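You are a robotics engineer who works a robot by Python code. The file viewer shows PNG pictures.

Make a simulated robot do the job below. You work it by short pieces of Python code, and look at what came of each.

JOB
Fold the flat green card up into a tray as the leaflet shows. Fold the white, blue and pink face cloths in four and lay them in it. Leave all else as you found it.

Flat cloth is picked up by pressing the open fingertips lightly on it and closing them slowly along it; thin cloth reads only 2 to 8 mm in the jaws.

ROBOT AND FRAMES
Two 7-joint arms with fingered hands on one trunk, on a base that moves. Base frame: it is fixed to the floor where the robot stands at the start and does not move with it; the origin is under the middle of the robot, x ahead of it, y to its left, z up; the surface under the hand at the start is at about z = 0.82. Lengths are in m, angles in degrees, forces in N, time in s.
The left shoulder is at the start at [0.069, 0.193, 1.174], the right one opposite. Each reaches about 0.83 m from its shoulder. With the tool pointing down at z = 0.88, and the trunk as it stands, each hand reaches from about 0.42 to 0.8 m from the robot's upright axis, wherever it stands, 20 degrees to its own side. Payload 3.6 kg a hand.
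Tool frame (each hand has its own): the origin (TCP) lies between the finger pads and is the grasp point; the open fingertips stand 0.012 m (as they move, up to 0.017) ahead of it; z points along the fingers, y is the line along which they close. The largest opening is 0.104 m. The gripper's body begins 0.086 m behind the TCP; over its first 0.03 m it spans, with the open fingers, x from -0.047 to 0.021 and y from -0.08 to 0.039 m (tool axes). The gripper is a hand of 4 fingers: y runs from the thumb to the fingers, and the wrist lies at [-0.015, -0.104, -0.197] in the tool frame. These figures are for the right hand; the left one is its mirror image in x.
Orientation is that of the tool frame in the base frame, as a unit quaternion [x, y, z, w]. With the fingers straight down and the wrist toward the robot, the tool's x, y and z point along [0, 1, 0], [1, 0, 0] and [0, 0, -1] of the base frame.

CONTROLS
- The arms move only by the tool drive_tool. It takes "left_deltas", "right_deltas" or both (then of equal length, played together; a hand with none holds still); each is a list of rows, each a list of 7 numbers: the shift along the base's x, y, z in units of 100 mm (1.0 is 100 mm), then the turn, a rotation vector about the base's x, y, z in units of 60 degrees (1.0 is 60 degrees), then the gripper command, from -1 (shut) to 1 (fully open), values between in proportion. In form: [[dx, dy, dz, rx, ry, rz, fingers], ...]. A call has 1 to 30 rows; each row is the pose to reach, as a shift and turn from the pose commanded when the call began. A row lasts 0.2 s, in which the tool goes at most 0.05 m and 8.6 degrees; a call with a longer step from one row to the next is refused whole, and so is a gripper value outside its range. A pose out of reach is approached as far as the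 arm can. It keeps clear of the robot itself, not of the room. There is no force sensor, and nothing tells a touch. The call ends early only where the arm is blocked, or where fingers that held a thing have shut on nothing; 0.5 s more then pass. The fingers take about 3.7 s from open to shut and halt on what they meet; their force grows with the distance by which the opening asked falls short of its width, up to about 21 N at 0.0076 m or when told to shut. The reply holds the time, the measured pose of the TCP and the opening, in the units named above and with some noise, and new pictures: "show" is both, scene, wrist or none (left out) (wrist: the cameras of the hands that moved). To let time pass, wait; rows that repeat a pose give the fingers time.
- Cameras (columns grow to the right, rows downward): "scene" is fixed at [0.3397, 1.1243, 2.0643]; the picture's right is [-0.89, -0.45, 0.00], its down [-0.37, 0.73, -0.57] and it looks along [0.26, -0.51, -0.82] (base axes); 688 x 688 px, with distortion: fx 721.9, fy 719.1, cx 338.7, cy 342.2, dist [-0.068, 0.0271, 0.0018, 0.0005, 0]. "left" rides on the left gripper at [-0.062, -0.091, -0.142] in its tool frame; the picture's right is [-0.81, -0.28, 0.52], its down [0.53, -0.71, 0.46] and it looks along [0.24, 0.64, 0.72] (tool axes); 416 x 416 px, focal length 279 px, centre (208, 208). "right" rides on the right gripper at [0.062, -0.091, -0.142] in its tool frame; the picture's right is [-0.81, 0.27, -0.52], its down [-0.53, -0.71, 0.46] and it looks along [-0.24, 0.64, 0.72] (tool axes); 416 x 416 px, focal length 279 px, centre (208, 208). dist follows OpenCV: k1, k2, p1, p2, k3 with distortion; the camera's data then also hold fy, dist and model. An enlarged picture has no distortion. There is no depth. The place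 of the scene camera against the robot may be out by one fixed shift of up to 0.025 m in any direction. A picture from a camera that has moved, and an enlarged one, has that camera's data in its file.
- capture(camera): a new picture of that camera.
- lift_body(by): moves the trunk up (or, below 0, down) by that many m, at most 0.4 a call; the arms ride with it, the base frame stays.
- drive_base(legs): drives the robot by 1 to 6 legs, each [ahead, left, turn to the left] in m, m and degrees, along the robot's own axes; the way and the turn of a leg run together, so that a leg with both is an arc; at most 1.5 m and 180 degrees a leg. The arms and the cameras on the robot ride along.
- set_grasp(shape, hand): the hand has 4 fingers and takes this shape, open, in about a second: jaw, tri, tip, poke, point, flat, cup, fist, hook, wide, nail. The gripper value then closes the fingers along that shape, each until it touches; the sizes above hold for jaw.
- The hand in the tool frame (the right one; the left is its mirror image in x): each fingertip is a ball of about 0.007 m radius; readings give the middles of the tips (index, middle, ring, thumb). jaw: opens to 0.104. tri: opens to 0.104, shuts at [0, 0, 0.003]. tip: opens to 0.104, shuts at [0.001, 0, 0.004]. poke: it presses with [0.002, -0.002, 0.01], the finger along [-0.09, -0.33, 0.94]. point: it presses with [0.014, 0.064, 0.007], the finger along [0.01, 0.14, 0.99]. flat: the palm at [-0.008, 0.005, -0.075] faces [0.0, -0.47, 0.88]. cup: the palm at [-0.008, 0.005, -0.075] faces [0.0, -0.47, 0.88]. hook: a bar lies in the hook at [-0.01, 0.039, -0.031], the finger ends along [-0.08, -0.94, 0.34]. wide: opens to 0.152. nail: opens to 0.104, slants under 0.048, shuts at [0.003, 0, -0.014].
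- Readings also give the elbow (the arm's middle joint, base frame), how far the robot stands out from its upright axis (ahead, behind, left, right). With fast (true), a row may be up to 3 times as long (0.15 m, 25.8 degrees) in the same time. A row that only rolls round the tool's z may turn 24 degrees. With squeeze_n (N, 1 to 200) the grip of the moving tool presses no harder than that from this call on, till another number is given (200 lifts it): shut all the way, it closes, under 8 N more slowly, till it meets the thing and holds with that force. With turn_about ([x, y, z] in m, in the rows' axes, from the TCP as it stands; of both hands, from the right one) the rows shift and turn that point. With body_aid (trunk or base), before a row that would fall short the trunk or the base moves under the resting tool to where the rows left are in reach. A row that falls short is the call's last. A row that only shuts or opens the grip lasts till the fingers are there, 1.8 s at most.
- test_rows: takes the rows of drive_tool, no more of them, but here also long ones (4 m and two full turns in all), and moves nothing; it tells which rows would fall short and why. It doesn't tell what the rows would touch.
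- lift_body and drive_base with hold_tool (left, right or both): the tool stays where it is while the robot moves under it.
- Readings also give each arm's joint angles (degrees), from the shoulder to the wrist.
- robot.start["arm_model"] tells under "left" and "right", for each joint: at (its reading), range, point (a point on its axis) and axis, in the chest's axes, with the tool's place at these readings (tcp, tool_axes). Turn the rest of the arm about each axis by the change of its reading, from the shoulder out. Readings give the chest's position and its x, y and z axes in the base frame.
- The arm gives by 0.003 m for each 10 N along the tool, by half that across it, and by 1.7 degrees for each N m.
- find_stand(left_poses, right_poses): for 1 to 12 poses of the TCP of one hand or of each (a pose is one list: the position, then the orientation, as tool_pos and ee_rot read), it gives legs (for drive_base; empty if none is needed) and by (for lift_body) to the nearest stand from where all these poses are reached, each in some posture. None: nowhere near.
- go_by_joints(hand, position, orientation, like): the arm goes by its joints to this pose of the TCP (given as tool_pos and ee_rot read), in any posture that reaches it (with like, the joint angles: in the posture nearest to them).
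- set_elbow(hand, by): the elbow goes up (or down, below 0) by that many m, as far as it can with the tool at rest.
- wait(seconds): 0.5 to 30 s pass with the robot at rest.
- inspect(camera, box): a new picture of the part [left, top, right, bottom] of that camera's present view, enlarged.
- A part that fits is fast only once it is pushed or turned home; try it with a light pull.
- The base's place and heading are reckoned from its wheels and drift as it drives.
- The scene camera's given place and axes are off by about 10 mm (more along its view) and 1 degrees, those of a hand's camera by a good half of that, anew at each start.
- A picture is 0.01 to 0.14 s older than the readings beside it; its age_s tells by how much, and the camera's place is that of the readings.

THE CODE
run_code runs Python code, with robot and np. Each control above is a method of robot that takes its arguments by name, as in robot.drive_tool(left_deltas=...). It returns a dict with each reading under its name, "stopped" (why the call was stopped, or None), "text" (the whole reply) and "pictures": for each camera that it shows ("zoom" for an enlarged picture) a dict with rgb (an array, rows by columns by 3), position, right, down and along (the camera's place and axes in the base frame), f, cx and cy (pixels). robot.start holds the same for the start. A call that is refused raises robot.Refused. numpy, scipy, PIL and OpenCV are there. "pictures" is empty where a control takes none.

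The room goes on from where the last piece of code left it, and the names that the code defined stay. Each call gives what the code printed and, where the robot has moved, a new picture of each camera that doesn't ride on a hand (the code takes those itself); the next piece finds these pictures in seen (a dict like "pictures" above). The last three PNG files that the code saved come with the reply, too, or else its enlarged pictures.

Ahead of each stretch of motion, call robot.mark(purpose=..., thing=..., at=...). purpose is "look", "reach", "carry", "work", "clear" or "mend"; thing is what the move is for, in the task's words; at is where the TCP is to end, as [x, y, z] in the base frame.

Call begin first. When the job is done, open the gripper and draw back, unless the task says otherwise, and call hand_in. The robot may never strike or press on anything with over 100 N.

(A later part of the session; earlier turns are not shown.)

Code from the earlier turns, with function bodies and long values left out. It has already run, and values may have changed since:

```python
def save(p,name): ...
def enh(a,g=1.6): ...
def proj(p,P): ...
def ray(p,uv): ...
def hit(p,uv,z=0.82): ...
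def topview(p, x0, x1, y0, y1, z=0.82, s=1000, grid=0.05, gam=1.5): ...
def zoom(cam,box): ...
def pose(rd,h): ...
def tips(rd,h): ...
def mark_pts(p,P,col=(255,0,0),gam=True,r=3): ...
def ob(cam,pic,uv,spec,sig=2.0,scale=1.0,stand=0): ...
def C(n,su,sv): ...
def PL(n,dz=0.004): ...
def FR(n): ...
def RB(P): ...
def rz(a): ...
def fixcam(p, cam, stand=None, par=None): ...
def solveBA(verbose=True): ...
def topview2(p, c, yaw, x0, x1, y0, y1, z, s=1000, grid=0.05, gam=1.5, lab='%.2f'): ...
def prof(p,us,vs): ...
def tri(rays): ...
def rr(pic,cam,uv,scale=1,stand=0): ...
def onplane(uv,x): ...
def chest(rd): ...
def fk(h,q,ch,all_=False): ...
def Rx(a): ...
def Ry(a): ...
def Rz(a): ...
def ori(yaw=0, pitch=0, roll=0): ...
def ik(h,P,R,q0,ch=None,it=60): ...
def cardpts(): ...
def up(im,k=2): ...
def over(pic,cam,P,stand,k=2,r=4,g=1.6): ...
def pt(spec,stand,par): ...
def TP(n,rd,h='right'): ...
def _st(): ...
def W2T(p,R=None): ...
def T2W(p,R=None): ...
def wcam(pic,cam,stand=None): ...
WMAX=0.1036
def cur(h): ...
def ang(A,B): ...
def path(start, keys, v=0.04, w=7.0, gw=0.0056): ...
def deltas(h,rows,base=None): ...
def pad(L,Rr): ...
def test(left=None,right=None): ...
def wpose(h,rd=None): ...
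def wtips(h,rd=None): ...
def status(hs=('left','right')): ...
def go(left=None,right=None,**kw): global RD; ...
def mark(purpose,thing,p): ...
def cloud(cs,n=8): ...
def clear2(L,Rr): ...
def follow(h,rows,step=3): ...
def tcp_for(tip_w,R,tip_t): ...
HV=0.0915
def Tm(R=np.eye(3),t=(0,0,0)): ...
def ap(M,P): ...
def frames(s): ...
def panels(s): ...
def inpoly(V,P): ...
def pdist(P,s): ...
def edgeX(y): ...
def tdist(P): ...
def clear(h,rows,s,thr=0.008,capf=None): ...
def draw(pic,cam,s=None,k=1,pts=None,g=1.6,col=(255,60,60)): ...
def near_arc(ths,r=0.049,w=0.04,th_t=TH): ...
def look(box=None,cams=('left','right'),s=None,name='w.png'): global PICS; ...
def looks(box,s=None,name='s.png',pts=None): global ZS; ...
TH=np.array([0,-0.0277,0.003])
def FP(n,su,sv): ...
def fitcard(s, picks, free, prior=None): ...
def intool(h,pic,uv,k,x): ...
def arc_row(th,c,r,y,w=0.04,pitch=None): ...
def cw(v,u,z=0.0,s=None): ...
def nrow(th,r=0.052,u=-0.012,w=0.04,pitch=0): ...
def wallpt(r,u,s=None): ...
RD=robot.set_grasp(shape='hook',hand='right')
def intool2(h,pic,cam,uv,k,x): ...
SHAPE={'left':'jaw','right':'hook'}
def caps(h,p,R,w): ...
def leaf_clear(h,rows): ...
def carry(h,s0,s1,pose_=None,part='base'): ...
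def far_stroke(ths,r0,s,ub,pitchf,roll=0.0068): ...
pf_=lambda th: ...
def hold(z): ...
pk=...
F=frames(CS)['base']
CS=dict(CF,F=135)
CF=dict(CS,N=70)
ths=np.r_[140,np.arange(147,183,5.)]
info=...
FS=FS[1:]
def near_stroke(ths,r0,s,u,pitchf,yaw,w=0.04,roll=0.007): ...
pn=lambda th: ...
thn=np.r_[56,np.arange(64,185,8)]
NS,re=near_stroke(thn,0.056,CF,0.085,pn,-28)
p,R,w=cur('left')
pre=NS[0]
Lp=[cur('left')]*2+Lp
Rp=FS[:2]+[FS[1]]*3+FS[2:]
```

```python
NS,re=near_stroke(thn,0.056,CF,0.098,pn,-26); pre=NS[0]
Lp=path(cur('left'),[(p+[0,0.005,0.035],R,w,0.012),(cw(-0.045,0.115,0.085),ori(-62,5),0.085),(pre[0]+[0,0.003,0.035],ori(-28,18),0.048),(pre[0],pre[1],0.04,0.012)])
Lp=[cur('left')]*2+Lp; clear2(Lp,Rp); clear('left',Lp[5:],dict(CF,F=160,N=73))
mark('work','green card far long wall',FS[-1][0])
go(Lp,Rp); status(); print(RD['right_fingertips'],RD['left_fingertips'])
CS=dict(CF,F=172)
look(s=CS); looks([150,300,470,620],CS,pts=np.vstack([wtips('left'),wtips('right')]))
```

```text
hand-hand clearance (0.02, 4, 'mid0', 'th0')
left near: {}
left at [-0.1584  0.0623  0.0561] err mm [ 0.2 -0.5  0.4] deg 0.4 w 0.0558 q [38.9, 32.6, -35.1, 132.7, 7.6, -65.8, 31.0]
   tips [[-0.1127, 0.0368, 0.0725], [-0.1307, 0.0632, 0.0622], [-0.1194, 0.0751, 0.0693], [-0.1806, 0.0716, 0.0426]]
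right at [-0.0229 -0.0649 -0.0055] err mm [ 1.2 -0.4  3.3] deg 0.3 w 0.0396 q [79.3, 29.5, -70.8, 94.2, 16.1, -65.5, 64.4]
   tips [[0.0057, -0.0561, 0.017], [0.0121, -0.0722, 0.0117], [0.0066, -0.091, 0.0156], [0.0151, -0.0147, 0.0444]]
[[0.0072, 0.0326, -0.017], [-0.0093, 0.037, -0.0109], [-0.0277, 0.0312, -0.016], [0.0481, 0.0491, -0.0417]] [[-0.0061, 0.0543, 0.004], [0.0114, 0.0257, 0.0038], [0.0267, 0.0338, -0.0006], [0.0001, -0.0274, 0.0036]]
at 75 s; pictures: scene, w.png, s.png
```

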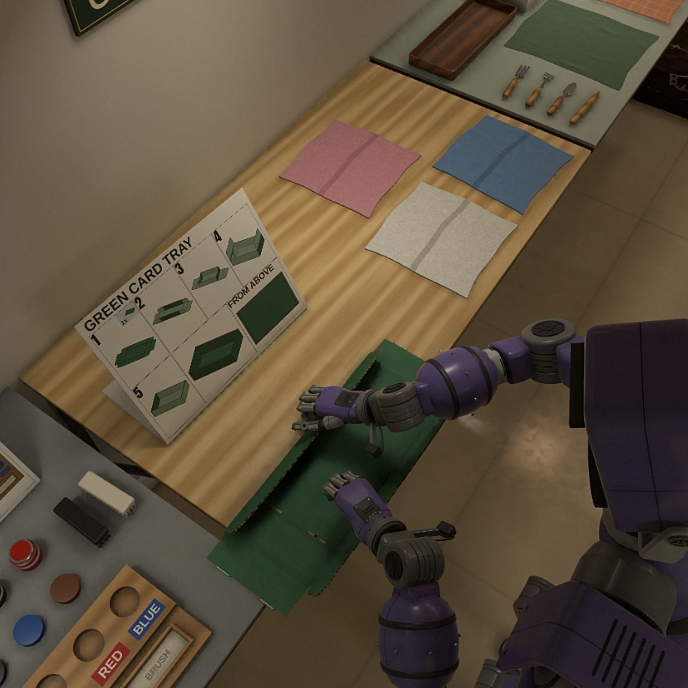

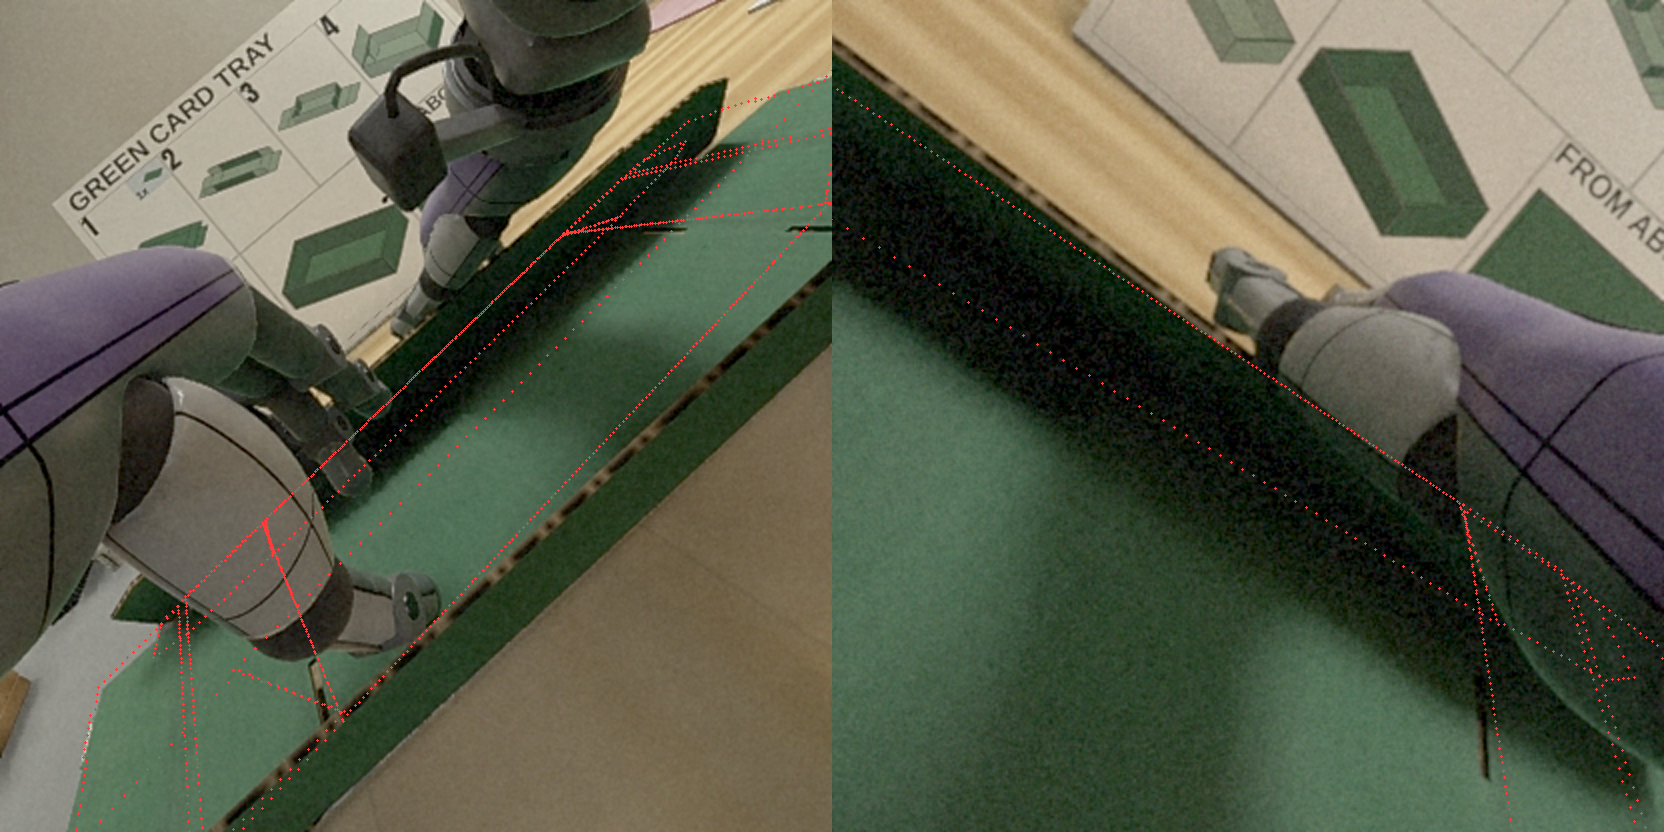

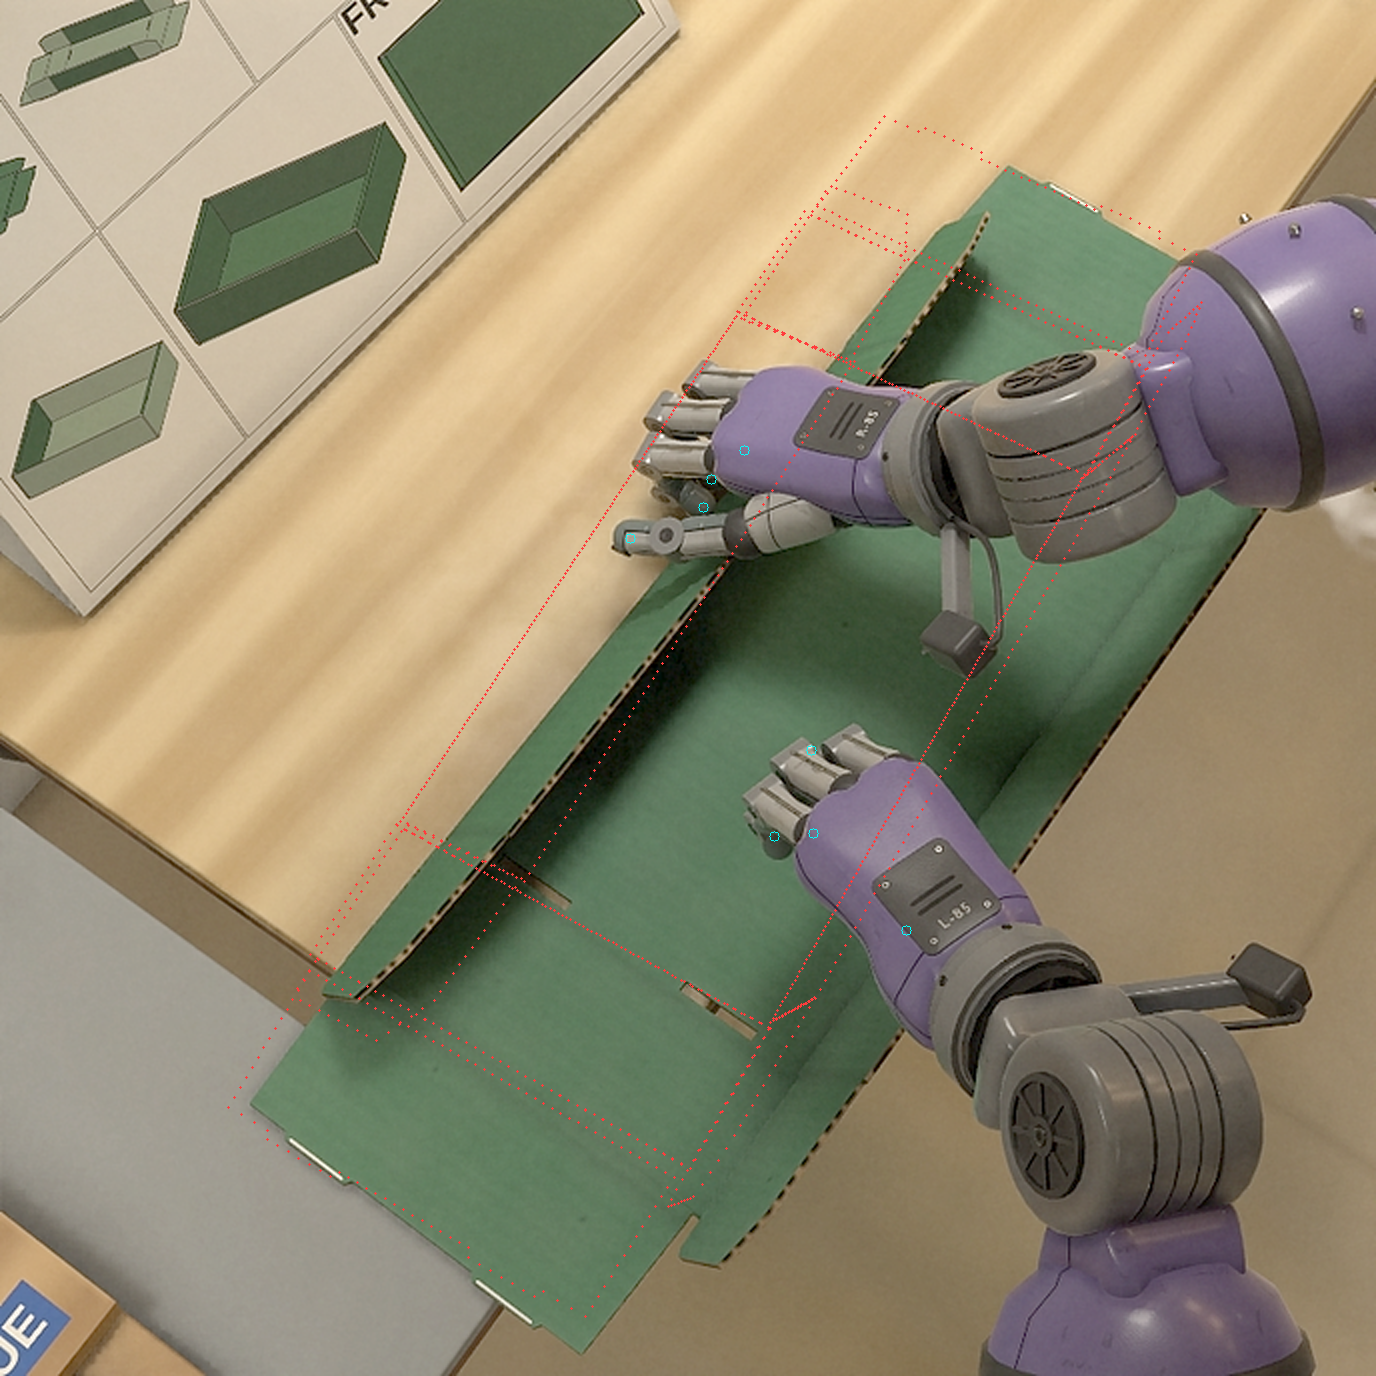

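```python
pk=[(ZS,'scene',2,[((250,1104),'inner',1,1),((583,1353),'inner',1,-1),((1008,166),'inner',-1,1),((355,1000),'ear2',1,1),((989,213),'ear2',-1,1),((720,1267),'ear2',1,-1),((686,981),'s_ii',1,-1),((572,900),'s_ii',1,1),((489,859),'wall',1,1),((694,1213),'outer',1,-1)]),
 (PICS['left'],'left',2,[((726,78),'ear2',-1,1),((112,617),'ear2',1,1)])]
CS=fitcard(dict(CS,x=-0.08,yaw=-2,F=125,N=65),pk,['x','y','yaw','F','N'])
F=frames(CS)['F']; print('tips in far wall',((wtips('right')-F[:3,3])@F[:3,:3]).round(4))
F=frames(CS)['N']; print('left tips in near wall',((wtips('left')-F[:3,3])@F[:3,:3]).round(4))
print(panels(CS)['base'].round(3)); clear('right',[(*wpose('right'),WMAX)],CS); clear('left',[(*wpose('left'),0.04)],CS)
look(s=CS); looks([180,300,480,600],CS,pts=np.vstack([wtips('left'),wtips('right')]))
```

```text
{'x': (-0.0827, 0.0003), 'y': (-0.0144, 0.0002), 'yaw': (-2.6, 0.1), 'F': (124.9, 0.5), 'N': (55.0, 0.9)}
res mm [ 0.5  1.1  0.6  0.4  0.4  0.2  0.5  0.8 12.3  2.6  1.   0.4]
tips in far wall [[ 0.0141 -0.0377 -0.0082]
 [ 0.0056 -0.0535 -0.011 ]
 [ 0.0115 -0.0726 -0.0094]
 [ 0.0323  0.004  -0.03  ]]
left tips in near wall [[-0.0248  0.0498  0.0896]
 [-0.0273  0.0753  0.068 ]
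 [-0.027   0.0877  0.0809]
 [-0.0401  0.0814  0.0156]]
[[-0.181 -0.158  0.001]
 [-0.167  0.137  0.001]
 [ 0.015  0.129  0.001]
 [ 0.002 -0.166  0.001]]
right near: {'base': (0.0041, 0, 'mid2'), 'F': (-0.001, 0, 'th0'), 'table': (0.0014, 0, 'mid2')}
left near: {'N': (0.0012, 0, 'th1')}
at 75 s; pictures: w.png, s.png
```

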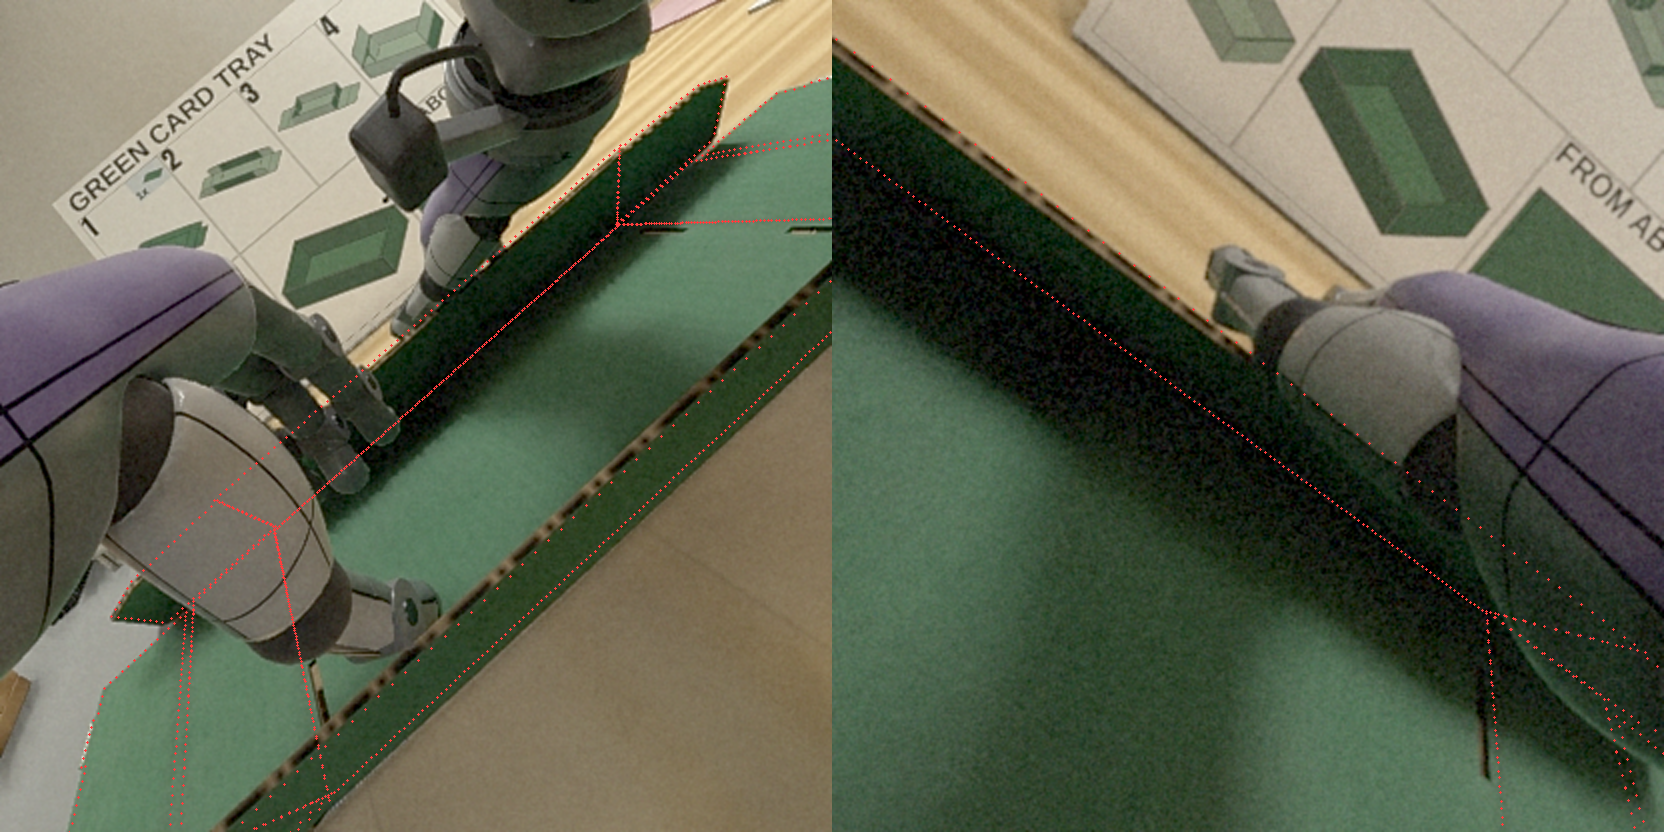

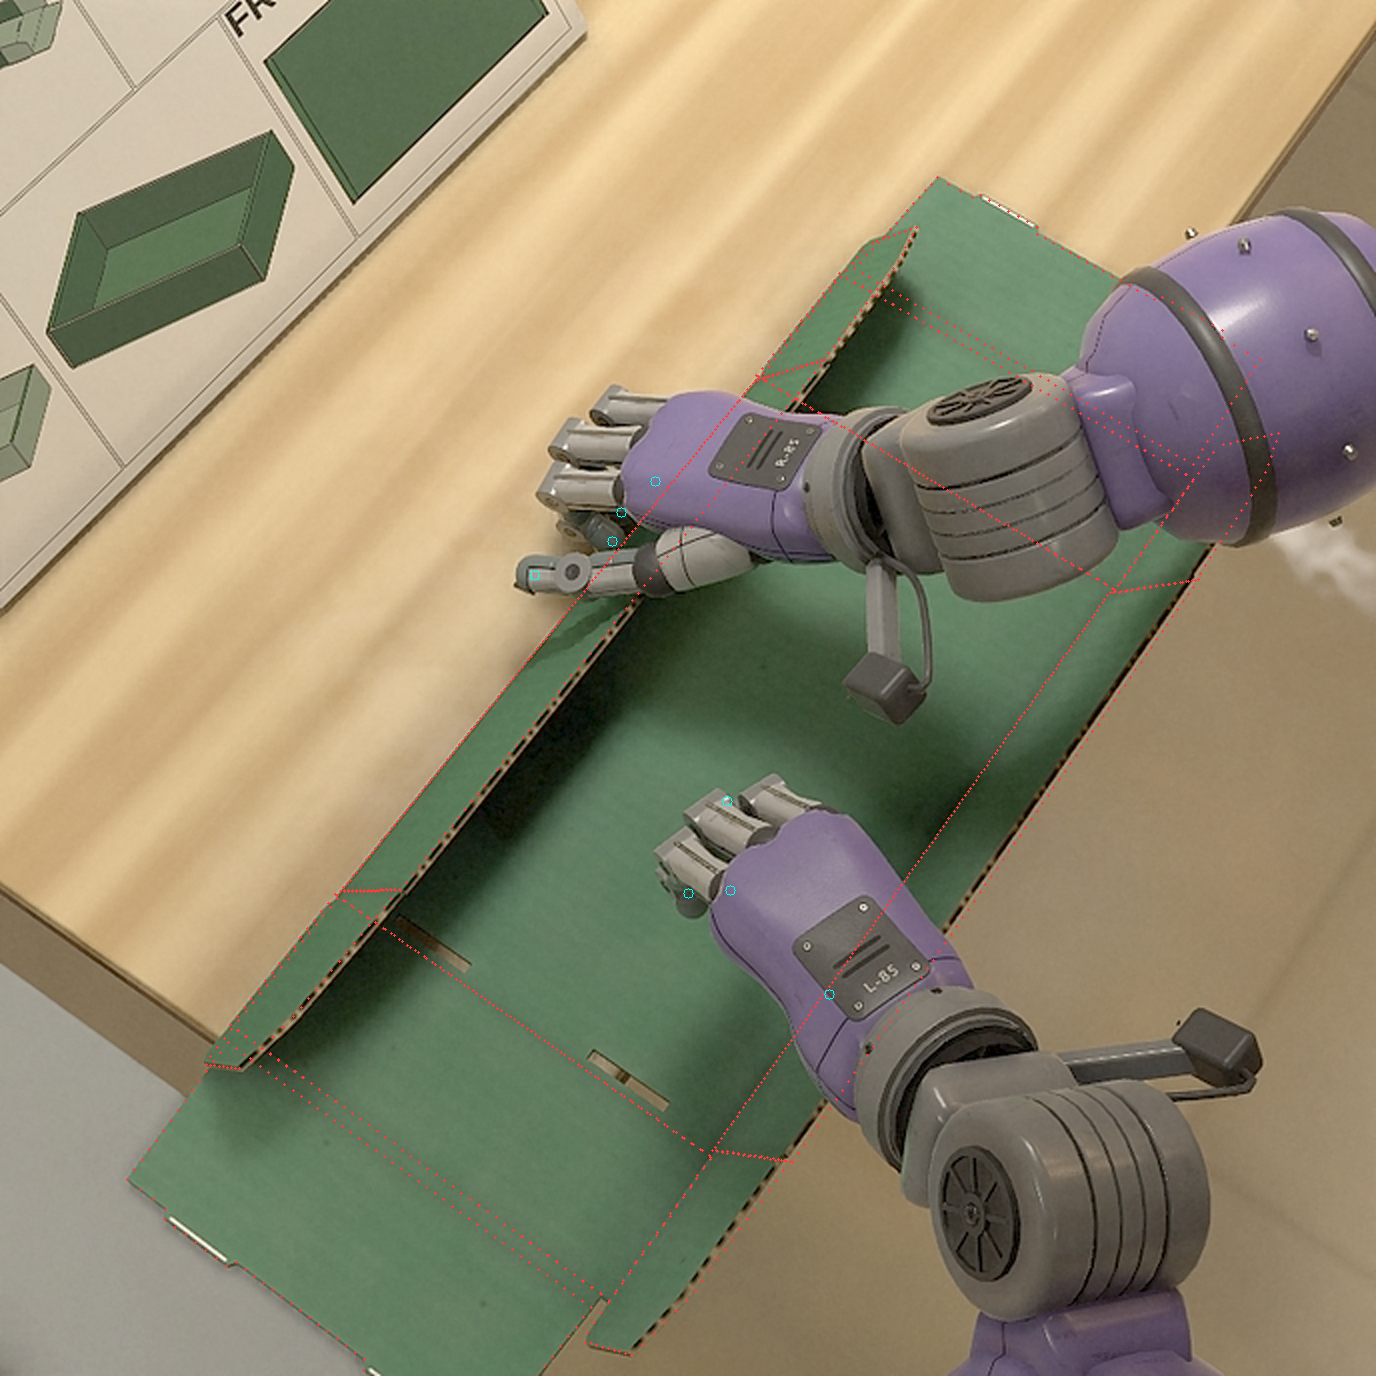

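```python
CS['N']=57
Ra=ori(CS['yaw']-80,0)
def hold(z): return cw(0.005,0.108,z)
p,R,w=cur('left')
Lp=path(cur('left'),[(cw(-0.035,0.1,0.058),ori(-52,8),0.075),(hold(0.032),Ra,WMAX),(hold(0.016),Ra,WMAX,0.008),(hold(0.004),Ra,WMAX,0.004)])
clear2(Lp,None); clear('left',Lp[3:],dict(CS,N=72)); test(Lp)
p,R,w=cur('right')
Rp=path(cur('right'),[(p+[0.012,0,0.022],ori(2,8),w,0.012),(p+[0.036,-0.004,0.05],ori(2,3),w,0.015),(p+[0.04,-0.05,0.095],ori(5,8),w,0.03),(cw(0.13,-0.19,0.125),ori(10,20),w)])
clear2([Lp[-1]],Rp); leaf_clear('right',Rp); test([Lp[-1]],Rp)
for i,r_ in enumerate(Rp):
    P,rad,nm=cloud(caps('right',*r_),10); a=[th for th in range(60,135,3) if (pdist(P,dict(CS,F=th))['F']-rad).min()>0]; print(i,a[:1],a[-1:],len(a))
```

```text
hand-hand clearance (0.036, 0, 'index0', 'cam')
left near: {'F': (0.0004, 13, 'ring0'), 'base': (-0.0075, 13, 'index2'), 'L': (-0.008, 13, 'th2'), 'table': (-0.0075, 13, 'mid2')}
test 17 rows: every row is in reach
left fingertips at the last pose, as now bent (base frame): [[0.638, 0.692, 0.822], [0.655, 0.703, 0.822], [0.671, 0.702, 0.826], [0.642, 0.757, 0.823]]
hand-hand clearance (0.05, 0, 'mid0', 'th0')
leaflet clearance 0.127
test 10 rows: every row is in reach
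left fingertips at the last pose, as now bent (base frame): [[0.638, 0.692, 0.822], [0.655, 0.703, 0.822], [0.671, 0.702, 0.826], [0.642, 0.757, 0.823]]
right fingertips at the last pose, as now bent (base frame): [[0.747, 0.426, 0.974], [0.754, 0.408, 0.969], [0.748, 0.39, 0.972], [0.75, 0.467, 1.002]]
0 [114] [132] 7
1 [90] [132] 15
2 [72] [132] 21
3 [63] [132] 24
4 [60] [132] 25
5 [60] [132] 25
6 [60] [132] 25
7 [60] [132] 25
8 [60] [132] 25
9 [60] [132] 25
at 75 s; pictures: scene
```

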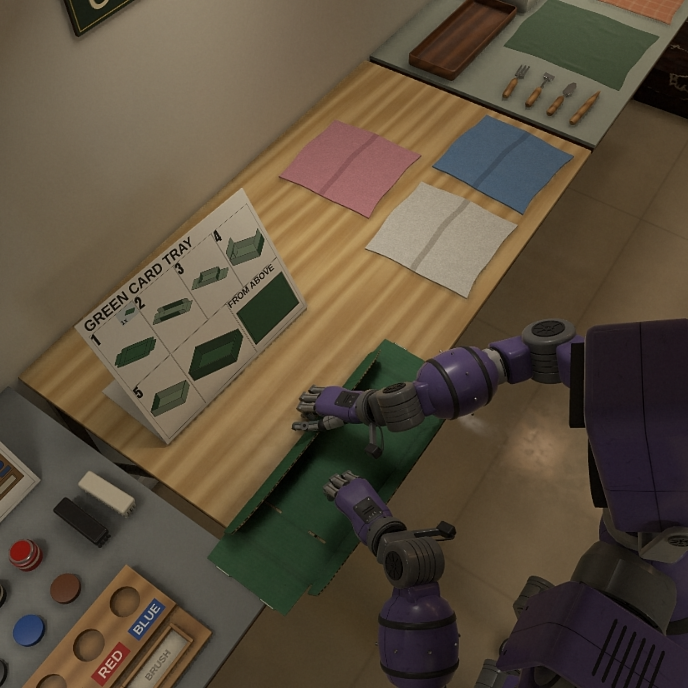

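```python
def hold(z): return cw(-0.003,0.108,z)
p,R,w=cur('left')
Lp=path(cur('left'),[(cw(-0.04,0.1,0.058),ori(-52,8),0.075),(hold(0.032),Ra,WMAX),(hold(0.016),Ra,WMAX,0.008),(hold(0.004),Ra,WMAX,0.004)])
mark('mend','green card',hold(0.012))
go(Lp); status(['left'])
p,R,w=cur('right')
Rp=path(cur('right'),[(p+[0.012,0,0.022],ori(2,8),w,0.008),(p+[0.036,-0.004,0.05],ori(2,3),w,0.012),(p+[0.04,-0.05,0.095],ori(5,8),w,0.03),(cw(0.14,-0.19,0.125),ori(10,20),w)])
mark('clear','green card far long wall',Rp[-1][0])
go(None,Rp)
RD=robot.set_grasp(shape='jaw',hand='right'); SHAPE['right']='jaw'; status()
CS.update(F=73,N=70)
look(s=CS); looks([180,310,490,620],CS)
```

```text
left at [-0.0795  0.0926  0.0107] err mm [ 1.3 -1.1  6.7] deg 1.2 w 0.102 q [75.8, 30.6, -46.7, 78.9, 81.2, -74.2, -53.1]
   tips [[-0.0783, 0.0357, 0.0084], [-0.0627, 0.0372, 0.0085], [-0.0437, 0.0369, 0.0117], [-0.0885, 0.1504, 0.0072]]
left at [-0.0797  0.0927  0.0109] err mm [ 1.1 -1.   6.9] deg 1.4 w 0.1033 q [75.7, 30.7, -46.6, 79.0, 81.4, -74.2, -53.2]
   tips [[-0.0785, 0.0358, 0.0087], [-0.0609, 0.0352, 0.0081], [-0.0439, 0.037, 0.012], [-0.0873, 0.1516, 0.0071]]
right at [ 0.0491 -0.2109  0.124 ] err mm [ 0.5 -0.5 -1. ] deg 0.2 w 0.0944 q [88.1, 48.2, -61.6, 91.9, 38.7, -46.7, 39.2]
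   tips [[0.1006, -0.1953, 0.14], [0.1042, -0.2126, 0.142], [0.1062, -0.2288, 0.1432], [-0.001, -0.2141, 0.1022]]
at 84 s; pictures: scene, w.png, s.png
```

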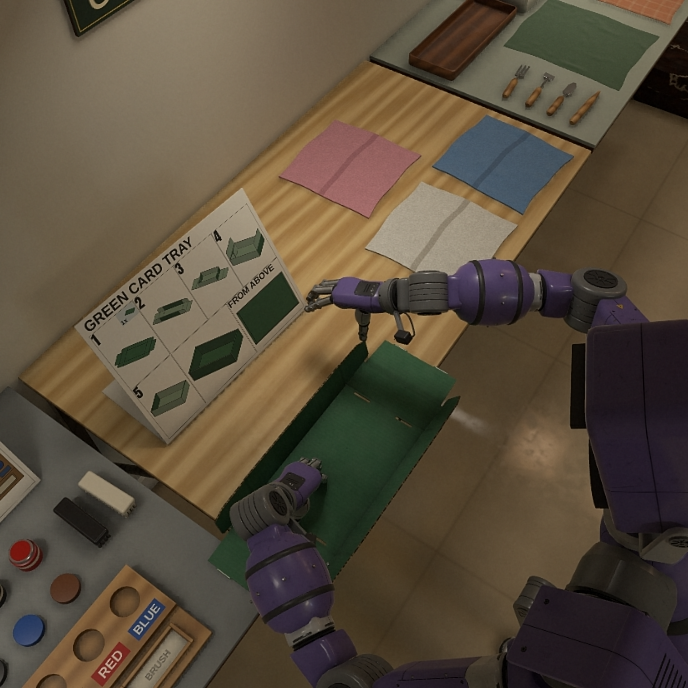

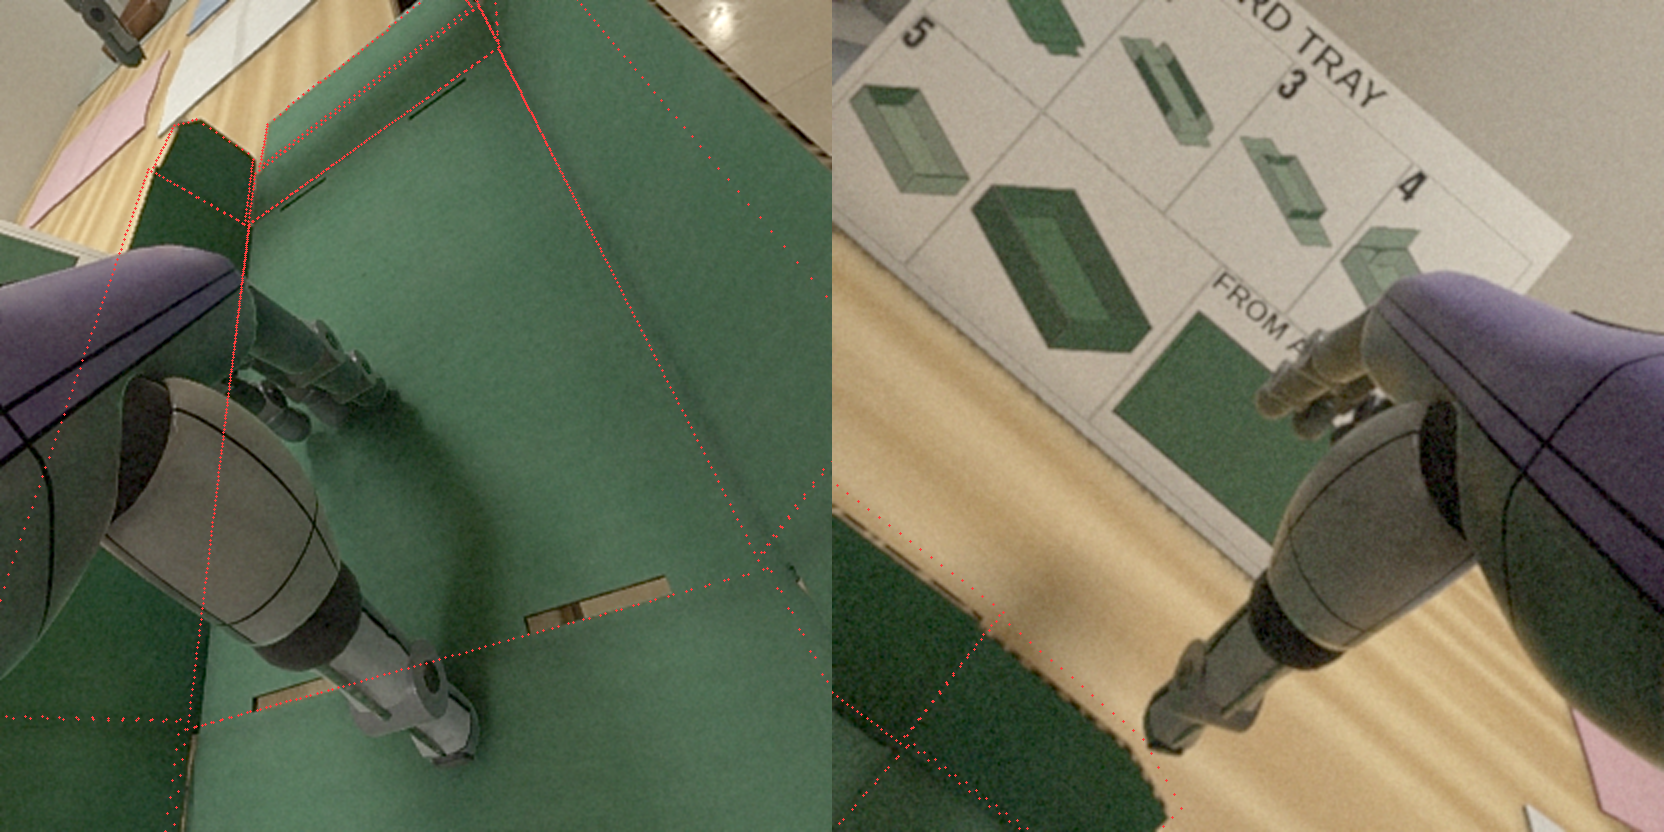

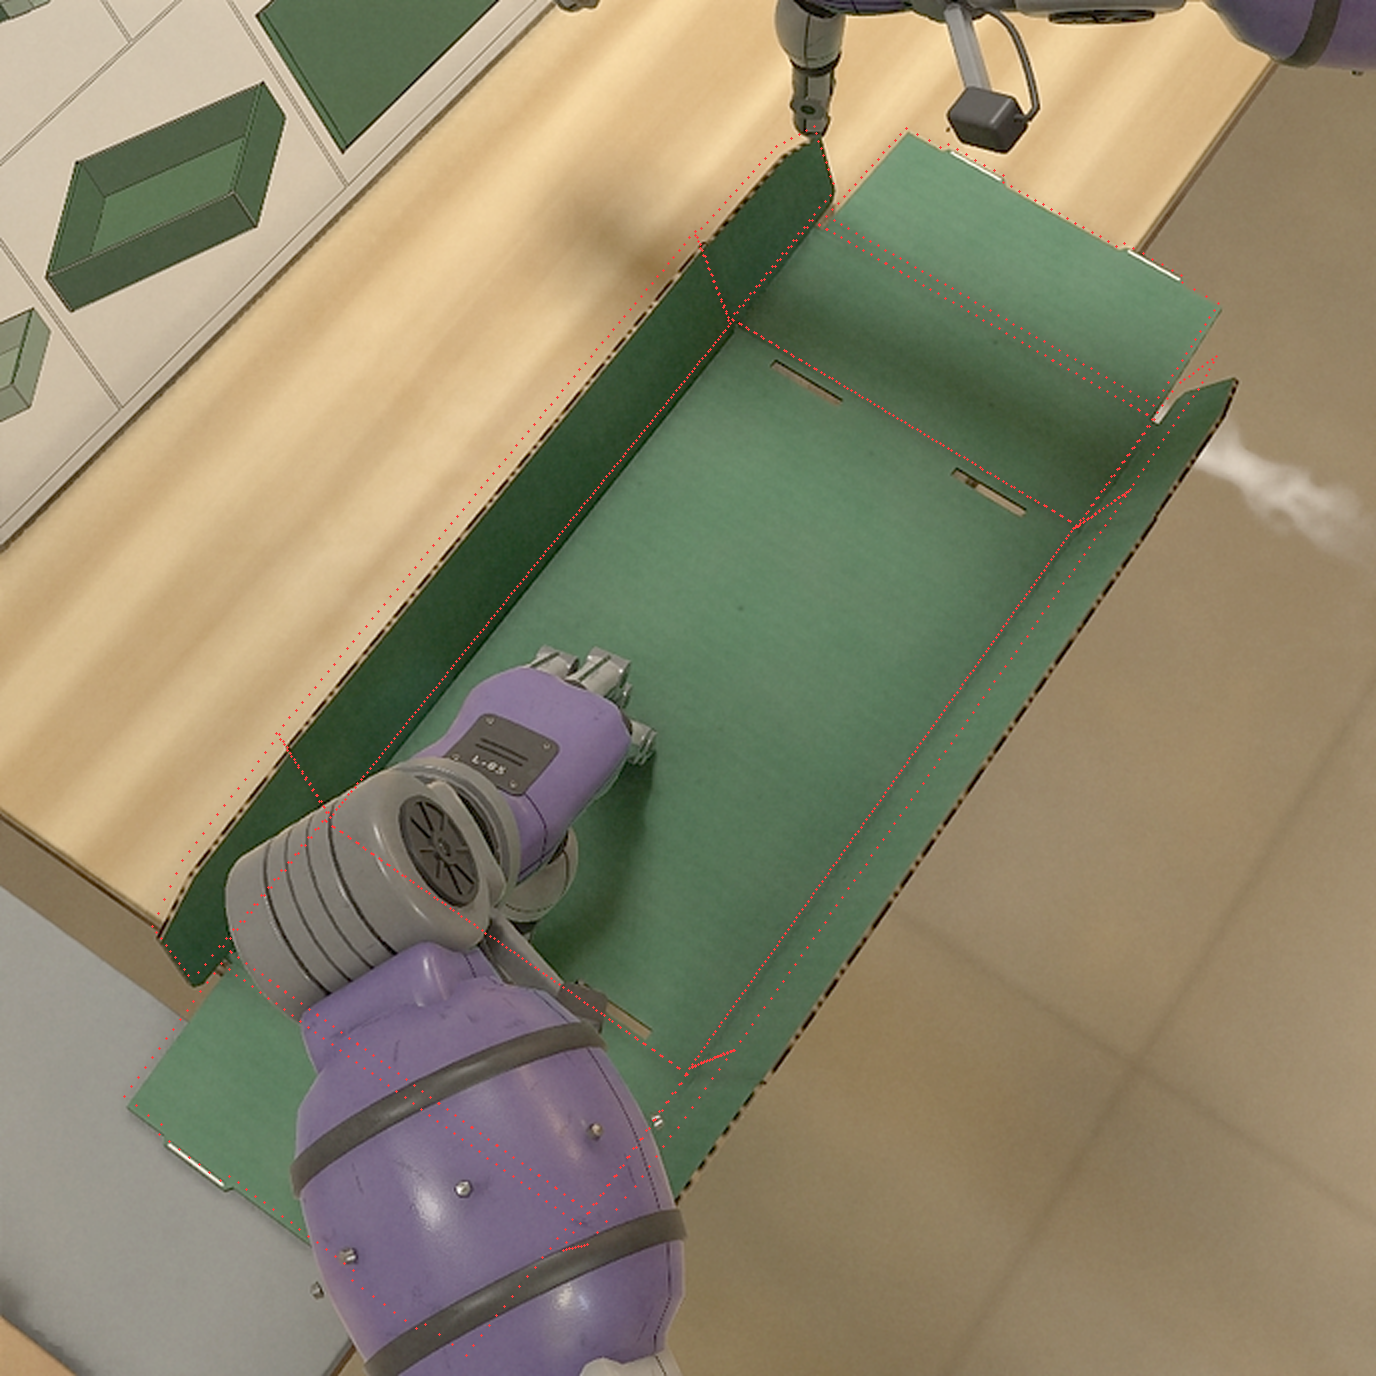

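```python
pk=[(ZS,'scene',2,[((127,1107),'inner',1,1),((908,132),'inner',-1,1),((1221,310),'inner',-1,-1),((159,938),'ear2',1,1),((818,137),'ear2',-1,1),((1235,380),'ear2',-1,-1),((287,746),'wall',1,1),((766,1081),'wall',1,-1),((956,468),'s_oi',-1,-1),((1027,508),'s_oo',-1,-1),((775,360),'s_oo',-1,1),((844,398),'s_oi',-1,1),((1156,519),'wall',-1,-1)]),
 (PICS['left'],'left',2,[((524,619),'s_ii',1,-1),((666,576),'s_io',1,-1),((252,698),'s_io',1,1),((200,119),'ear2',-1,1)])]
CS=fitcard(dict(CS,N=56),pk,['x','y','yaw','F','N'])
print(RD['right_fingertips'])
```

```text
{'x': (-0.0864, 0.0003), 'y': (-0.0114, 0.0002), 'yaw': (-2.4, 0.1), 'F': (74.4, 0.6), 'N': (57.9, 0.5)}
res mm [0.7 1.1 0.3 1.1 0.9 1.2 1.5 1.3 0.2 1.2 0.5 1.4 0.6 1.7 1.8 1.6 1.5]
[[0.0064, 0.0557, 0.0034], [-0.0113, 0.0569, 0.0017], [-0.0276, 0.0565, 0.0003], [0.0056, -0.0543, 0.0033]]
at 84 s; pictures: none, as the robot has not moved
```

```python
THO=np.array([0,-0.059,0.0023])
def wall_stroke(side,ths,r0,s,u,pitchf,yaw,w=WMAX,tip=THO,roll=0.007):
    sv=1 if side=='F' else -1; rows=[]; r=r0; prev=None
    for th in ths:
        t=np.radians(th); pit=pitchf(th); R=ori(s['yaw']+yaw,pit)
        if prev is not None: r-=roll*np.radians((th-prev[0])-sv*(pit-prev[1]))
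        prev=(th,pit); rows.append((tcp_for(cw(sv*(HV+r*np.cos(t)+0.0083*np.sin(t)),u,0.0008+r*np.sin(t)-0.0083*np.cos(t),s),R,tip),R,w))
    return rows,r
def hold(z): return cw(0.022,0.100,z)
Ra=ori(CS['yaw']-80,0); p,R,w=cur('left')
Lp=path(cur('left'),[(p+[0.002,0,0.016],R,w,0.008),(hold(0.019),Ra,WMAX,0.012),(hold(0.001),Ra,WMAX,0.005)])
pn=lambda th: np.interp(th,[60,170],[34,8])
thn=np.r_[44,np.arange(56,185,8)]; NS,re=wall_stroke('N',thn,0.057,CS,-0.035,pn,6); print(re)
pre=NS[0]
Rp=path(cur('right'),[(pre[0]+[0.06,-0.06,0.065],ori(5,28),WMAX),(pre[0]+[-0.004,0,0.035],pre[1],WMAX),(*pre,0.015)])
clear2(Lp,Rp); clear2([Lp[-1]],NS); clear('right',Rp,CS); clear('right',NS[1:],[dict(CS,N=min(t,178)) for t in thn[1:]]); clear('left',[Lp[-1]],dict(CS,N=178)); test(Lp,Rp+NS); follow('right',Rp+NS,4)
```

```text
0.04307227256908522
hand-hand clearance (0.086, 9, 'palm1', 'index2')
hand-hand clearance (0.041, 17, 'mid0', 'index1')
right near: {}
right near: {'N': (-0.0053, 16, 'th2'), 'base': (-0.0038, 16, 'th2'), 'table': (0.0018, 16, 'th2')}
left near: {'base': (-0.0083, 0, 'index2'), 'L': (-0.008, 0, 'th2'), 'table': (-0.0105, 0, 'index2')}
test 28 rows: every row is in reach
left fingertips at the last pose, as now bent (base frame): [[0.651, 0.665, 0.82], [0.668, 0.663, 0.819], [0.685, 0.663, 0.823], [0.653, 0.781, 0.821]]
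right fingertips at the last pose, as now bent (base frame): [[0.683, 0.6, 0.843], [0.683, 0.583, 0.842], [0.682, 0.566, 0.846], [0.566, 0.6, 0.828]]
   0 [ 85.  50. -60. 100.  33. -51.  46.] 0.0 44
   4 [ 73.  47. -62. 134.   4. -80.  68.] 0.0 10
   8 [ 47.  30. -62. 136. -31. -83.  61.] 0.0 8
   12 [ 39.  23. -50. 134. -30. -77.  50.] 0.0 10
   16 [ 43.  16. -41. 128. -17. -80.  40.] 0.0 16
   20 [ 49.  14. -38. 120.  -8. -83.  37.] 0.0 24
   24 [ 55.  15. -40. 111.   0. -84.  39.] 0.0 31
   27 [ 57.  17. -43. 107.   4. -82.  43.] 0.0 33
at 84 s; pictures: scene
```

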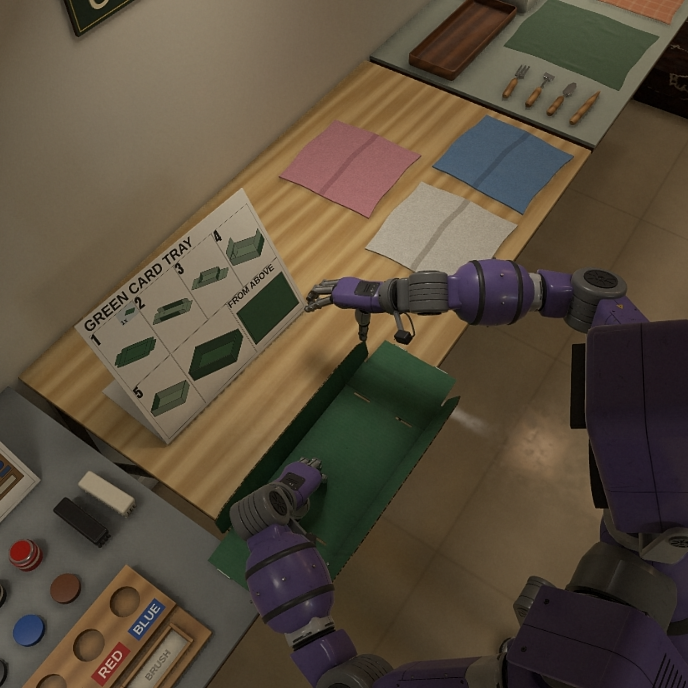

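```python
mark('mend','green card near long wall',NS[10][0])
go(Lp,Rp+NS[1:11]); status(); print(thn[10],RD['right_fingertips'])
CS.update(N=125)
look(s=CS); looks([180,310,490,620],CS)
```

```text
left at [-0.0589  0.0875  0.0109] err mm [ 1.3 -0.1  9.9] deg 1.5 w 0.0931 q [78.3, 27.2, -46.7, 72.1, 81.1, -74.3, -56.0]
   tips [[-0.0573, 0.0306, 0.0088], [-0.0401, 0.0304, 0.0083], [-0.0227, 0.032, 0.0122], [-0.0659, 0.1437, 0.009]]
right at [-0.1013 -0.0401  0.0652] err mm [-0.7 -0.1  0.6] deg 0.2 w 0.1013 q [73.4, 31.9, -67.0, 119.8, 4.6, -83.8, 68.1]
   tips [[-0.045, -0.0306, 0.0809], [-0.0432, -0.0475, 0.0805], [-0.0434, -0.0639, 0.0827], [-0.1583, -0.0456, 0.0456]]
128 [[0.0058, 0.0589, 0.0025], [-0.0112, 0.0594, 0.0031], [-0.0276, 0.0588, 0.0006], [-0.0016, -0.0605, 0.0011]]
at 90 s; pictures: scene, w.png, s.png
```

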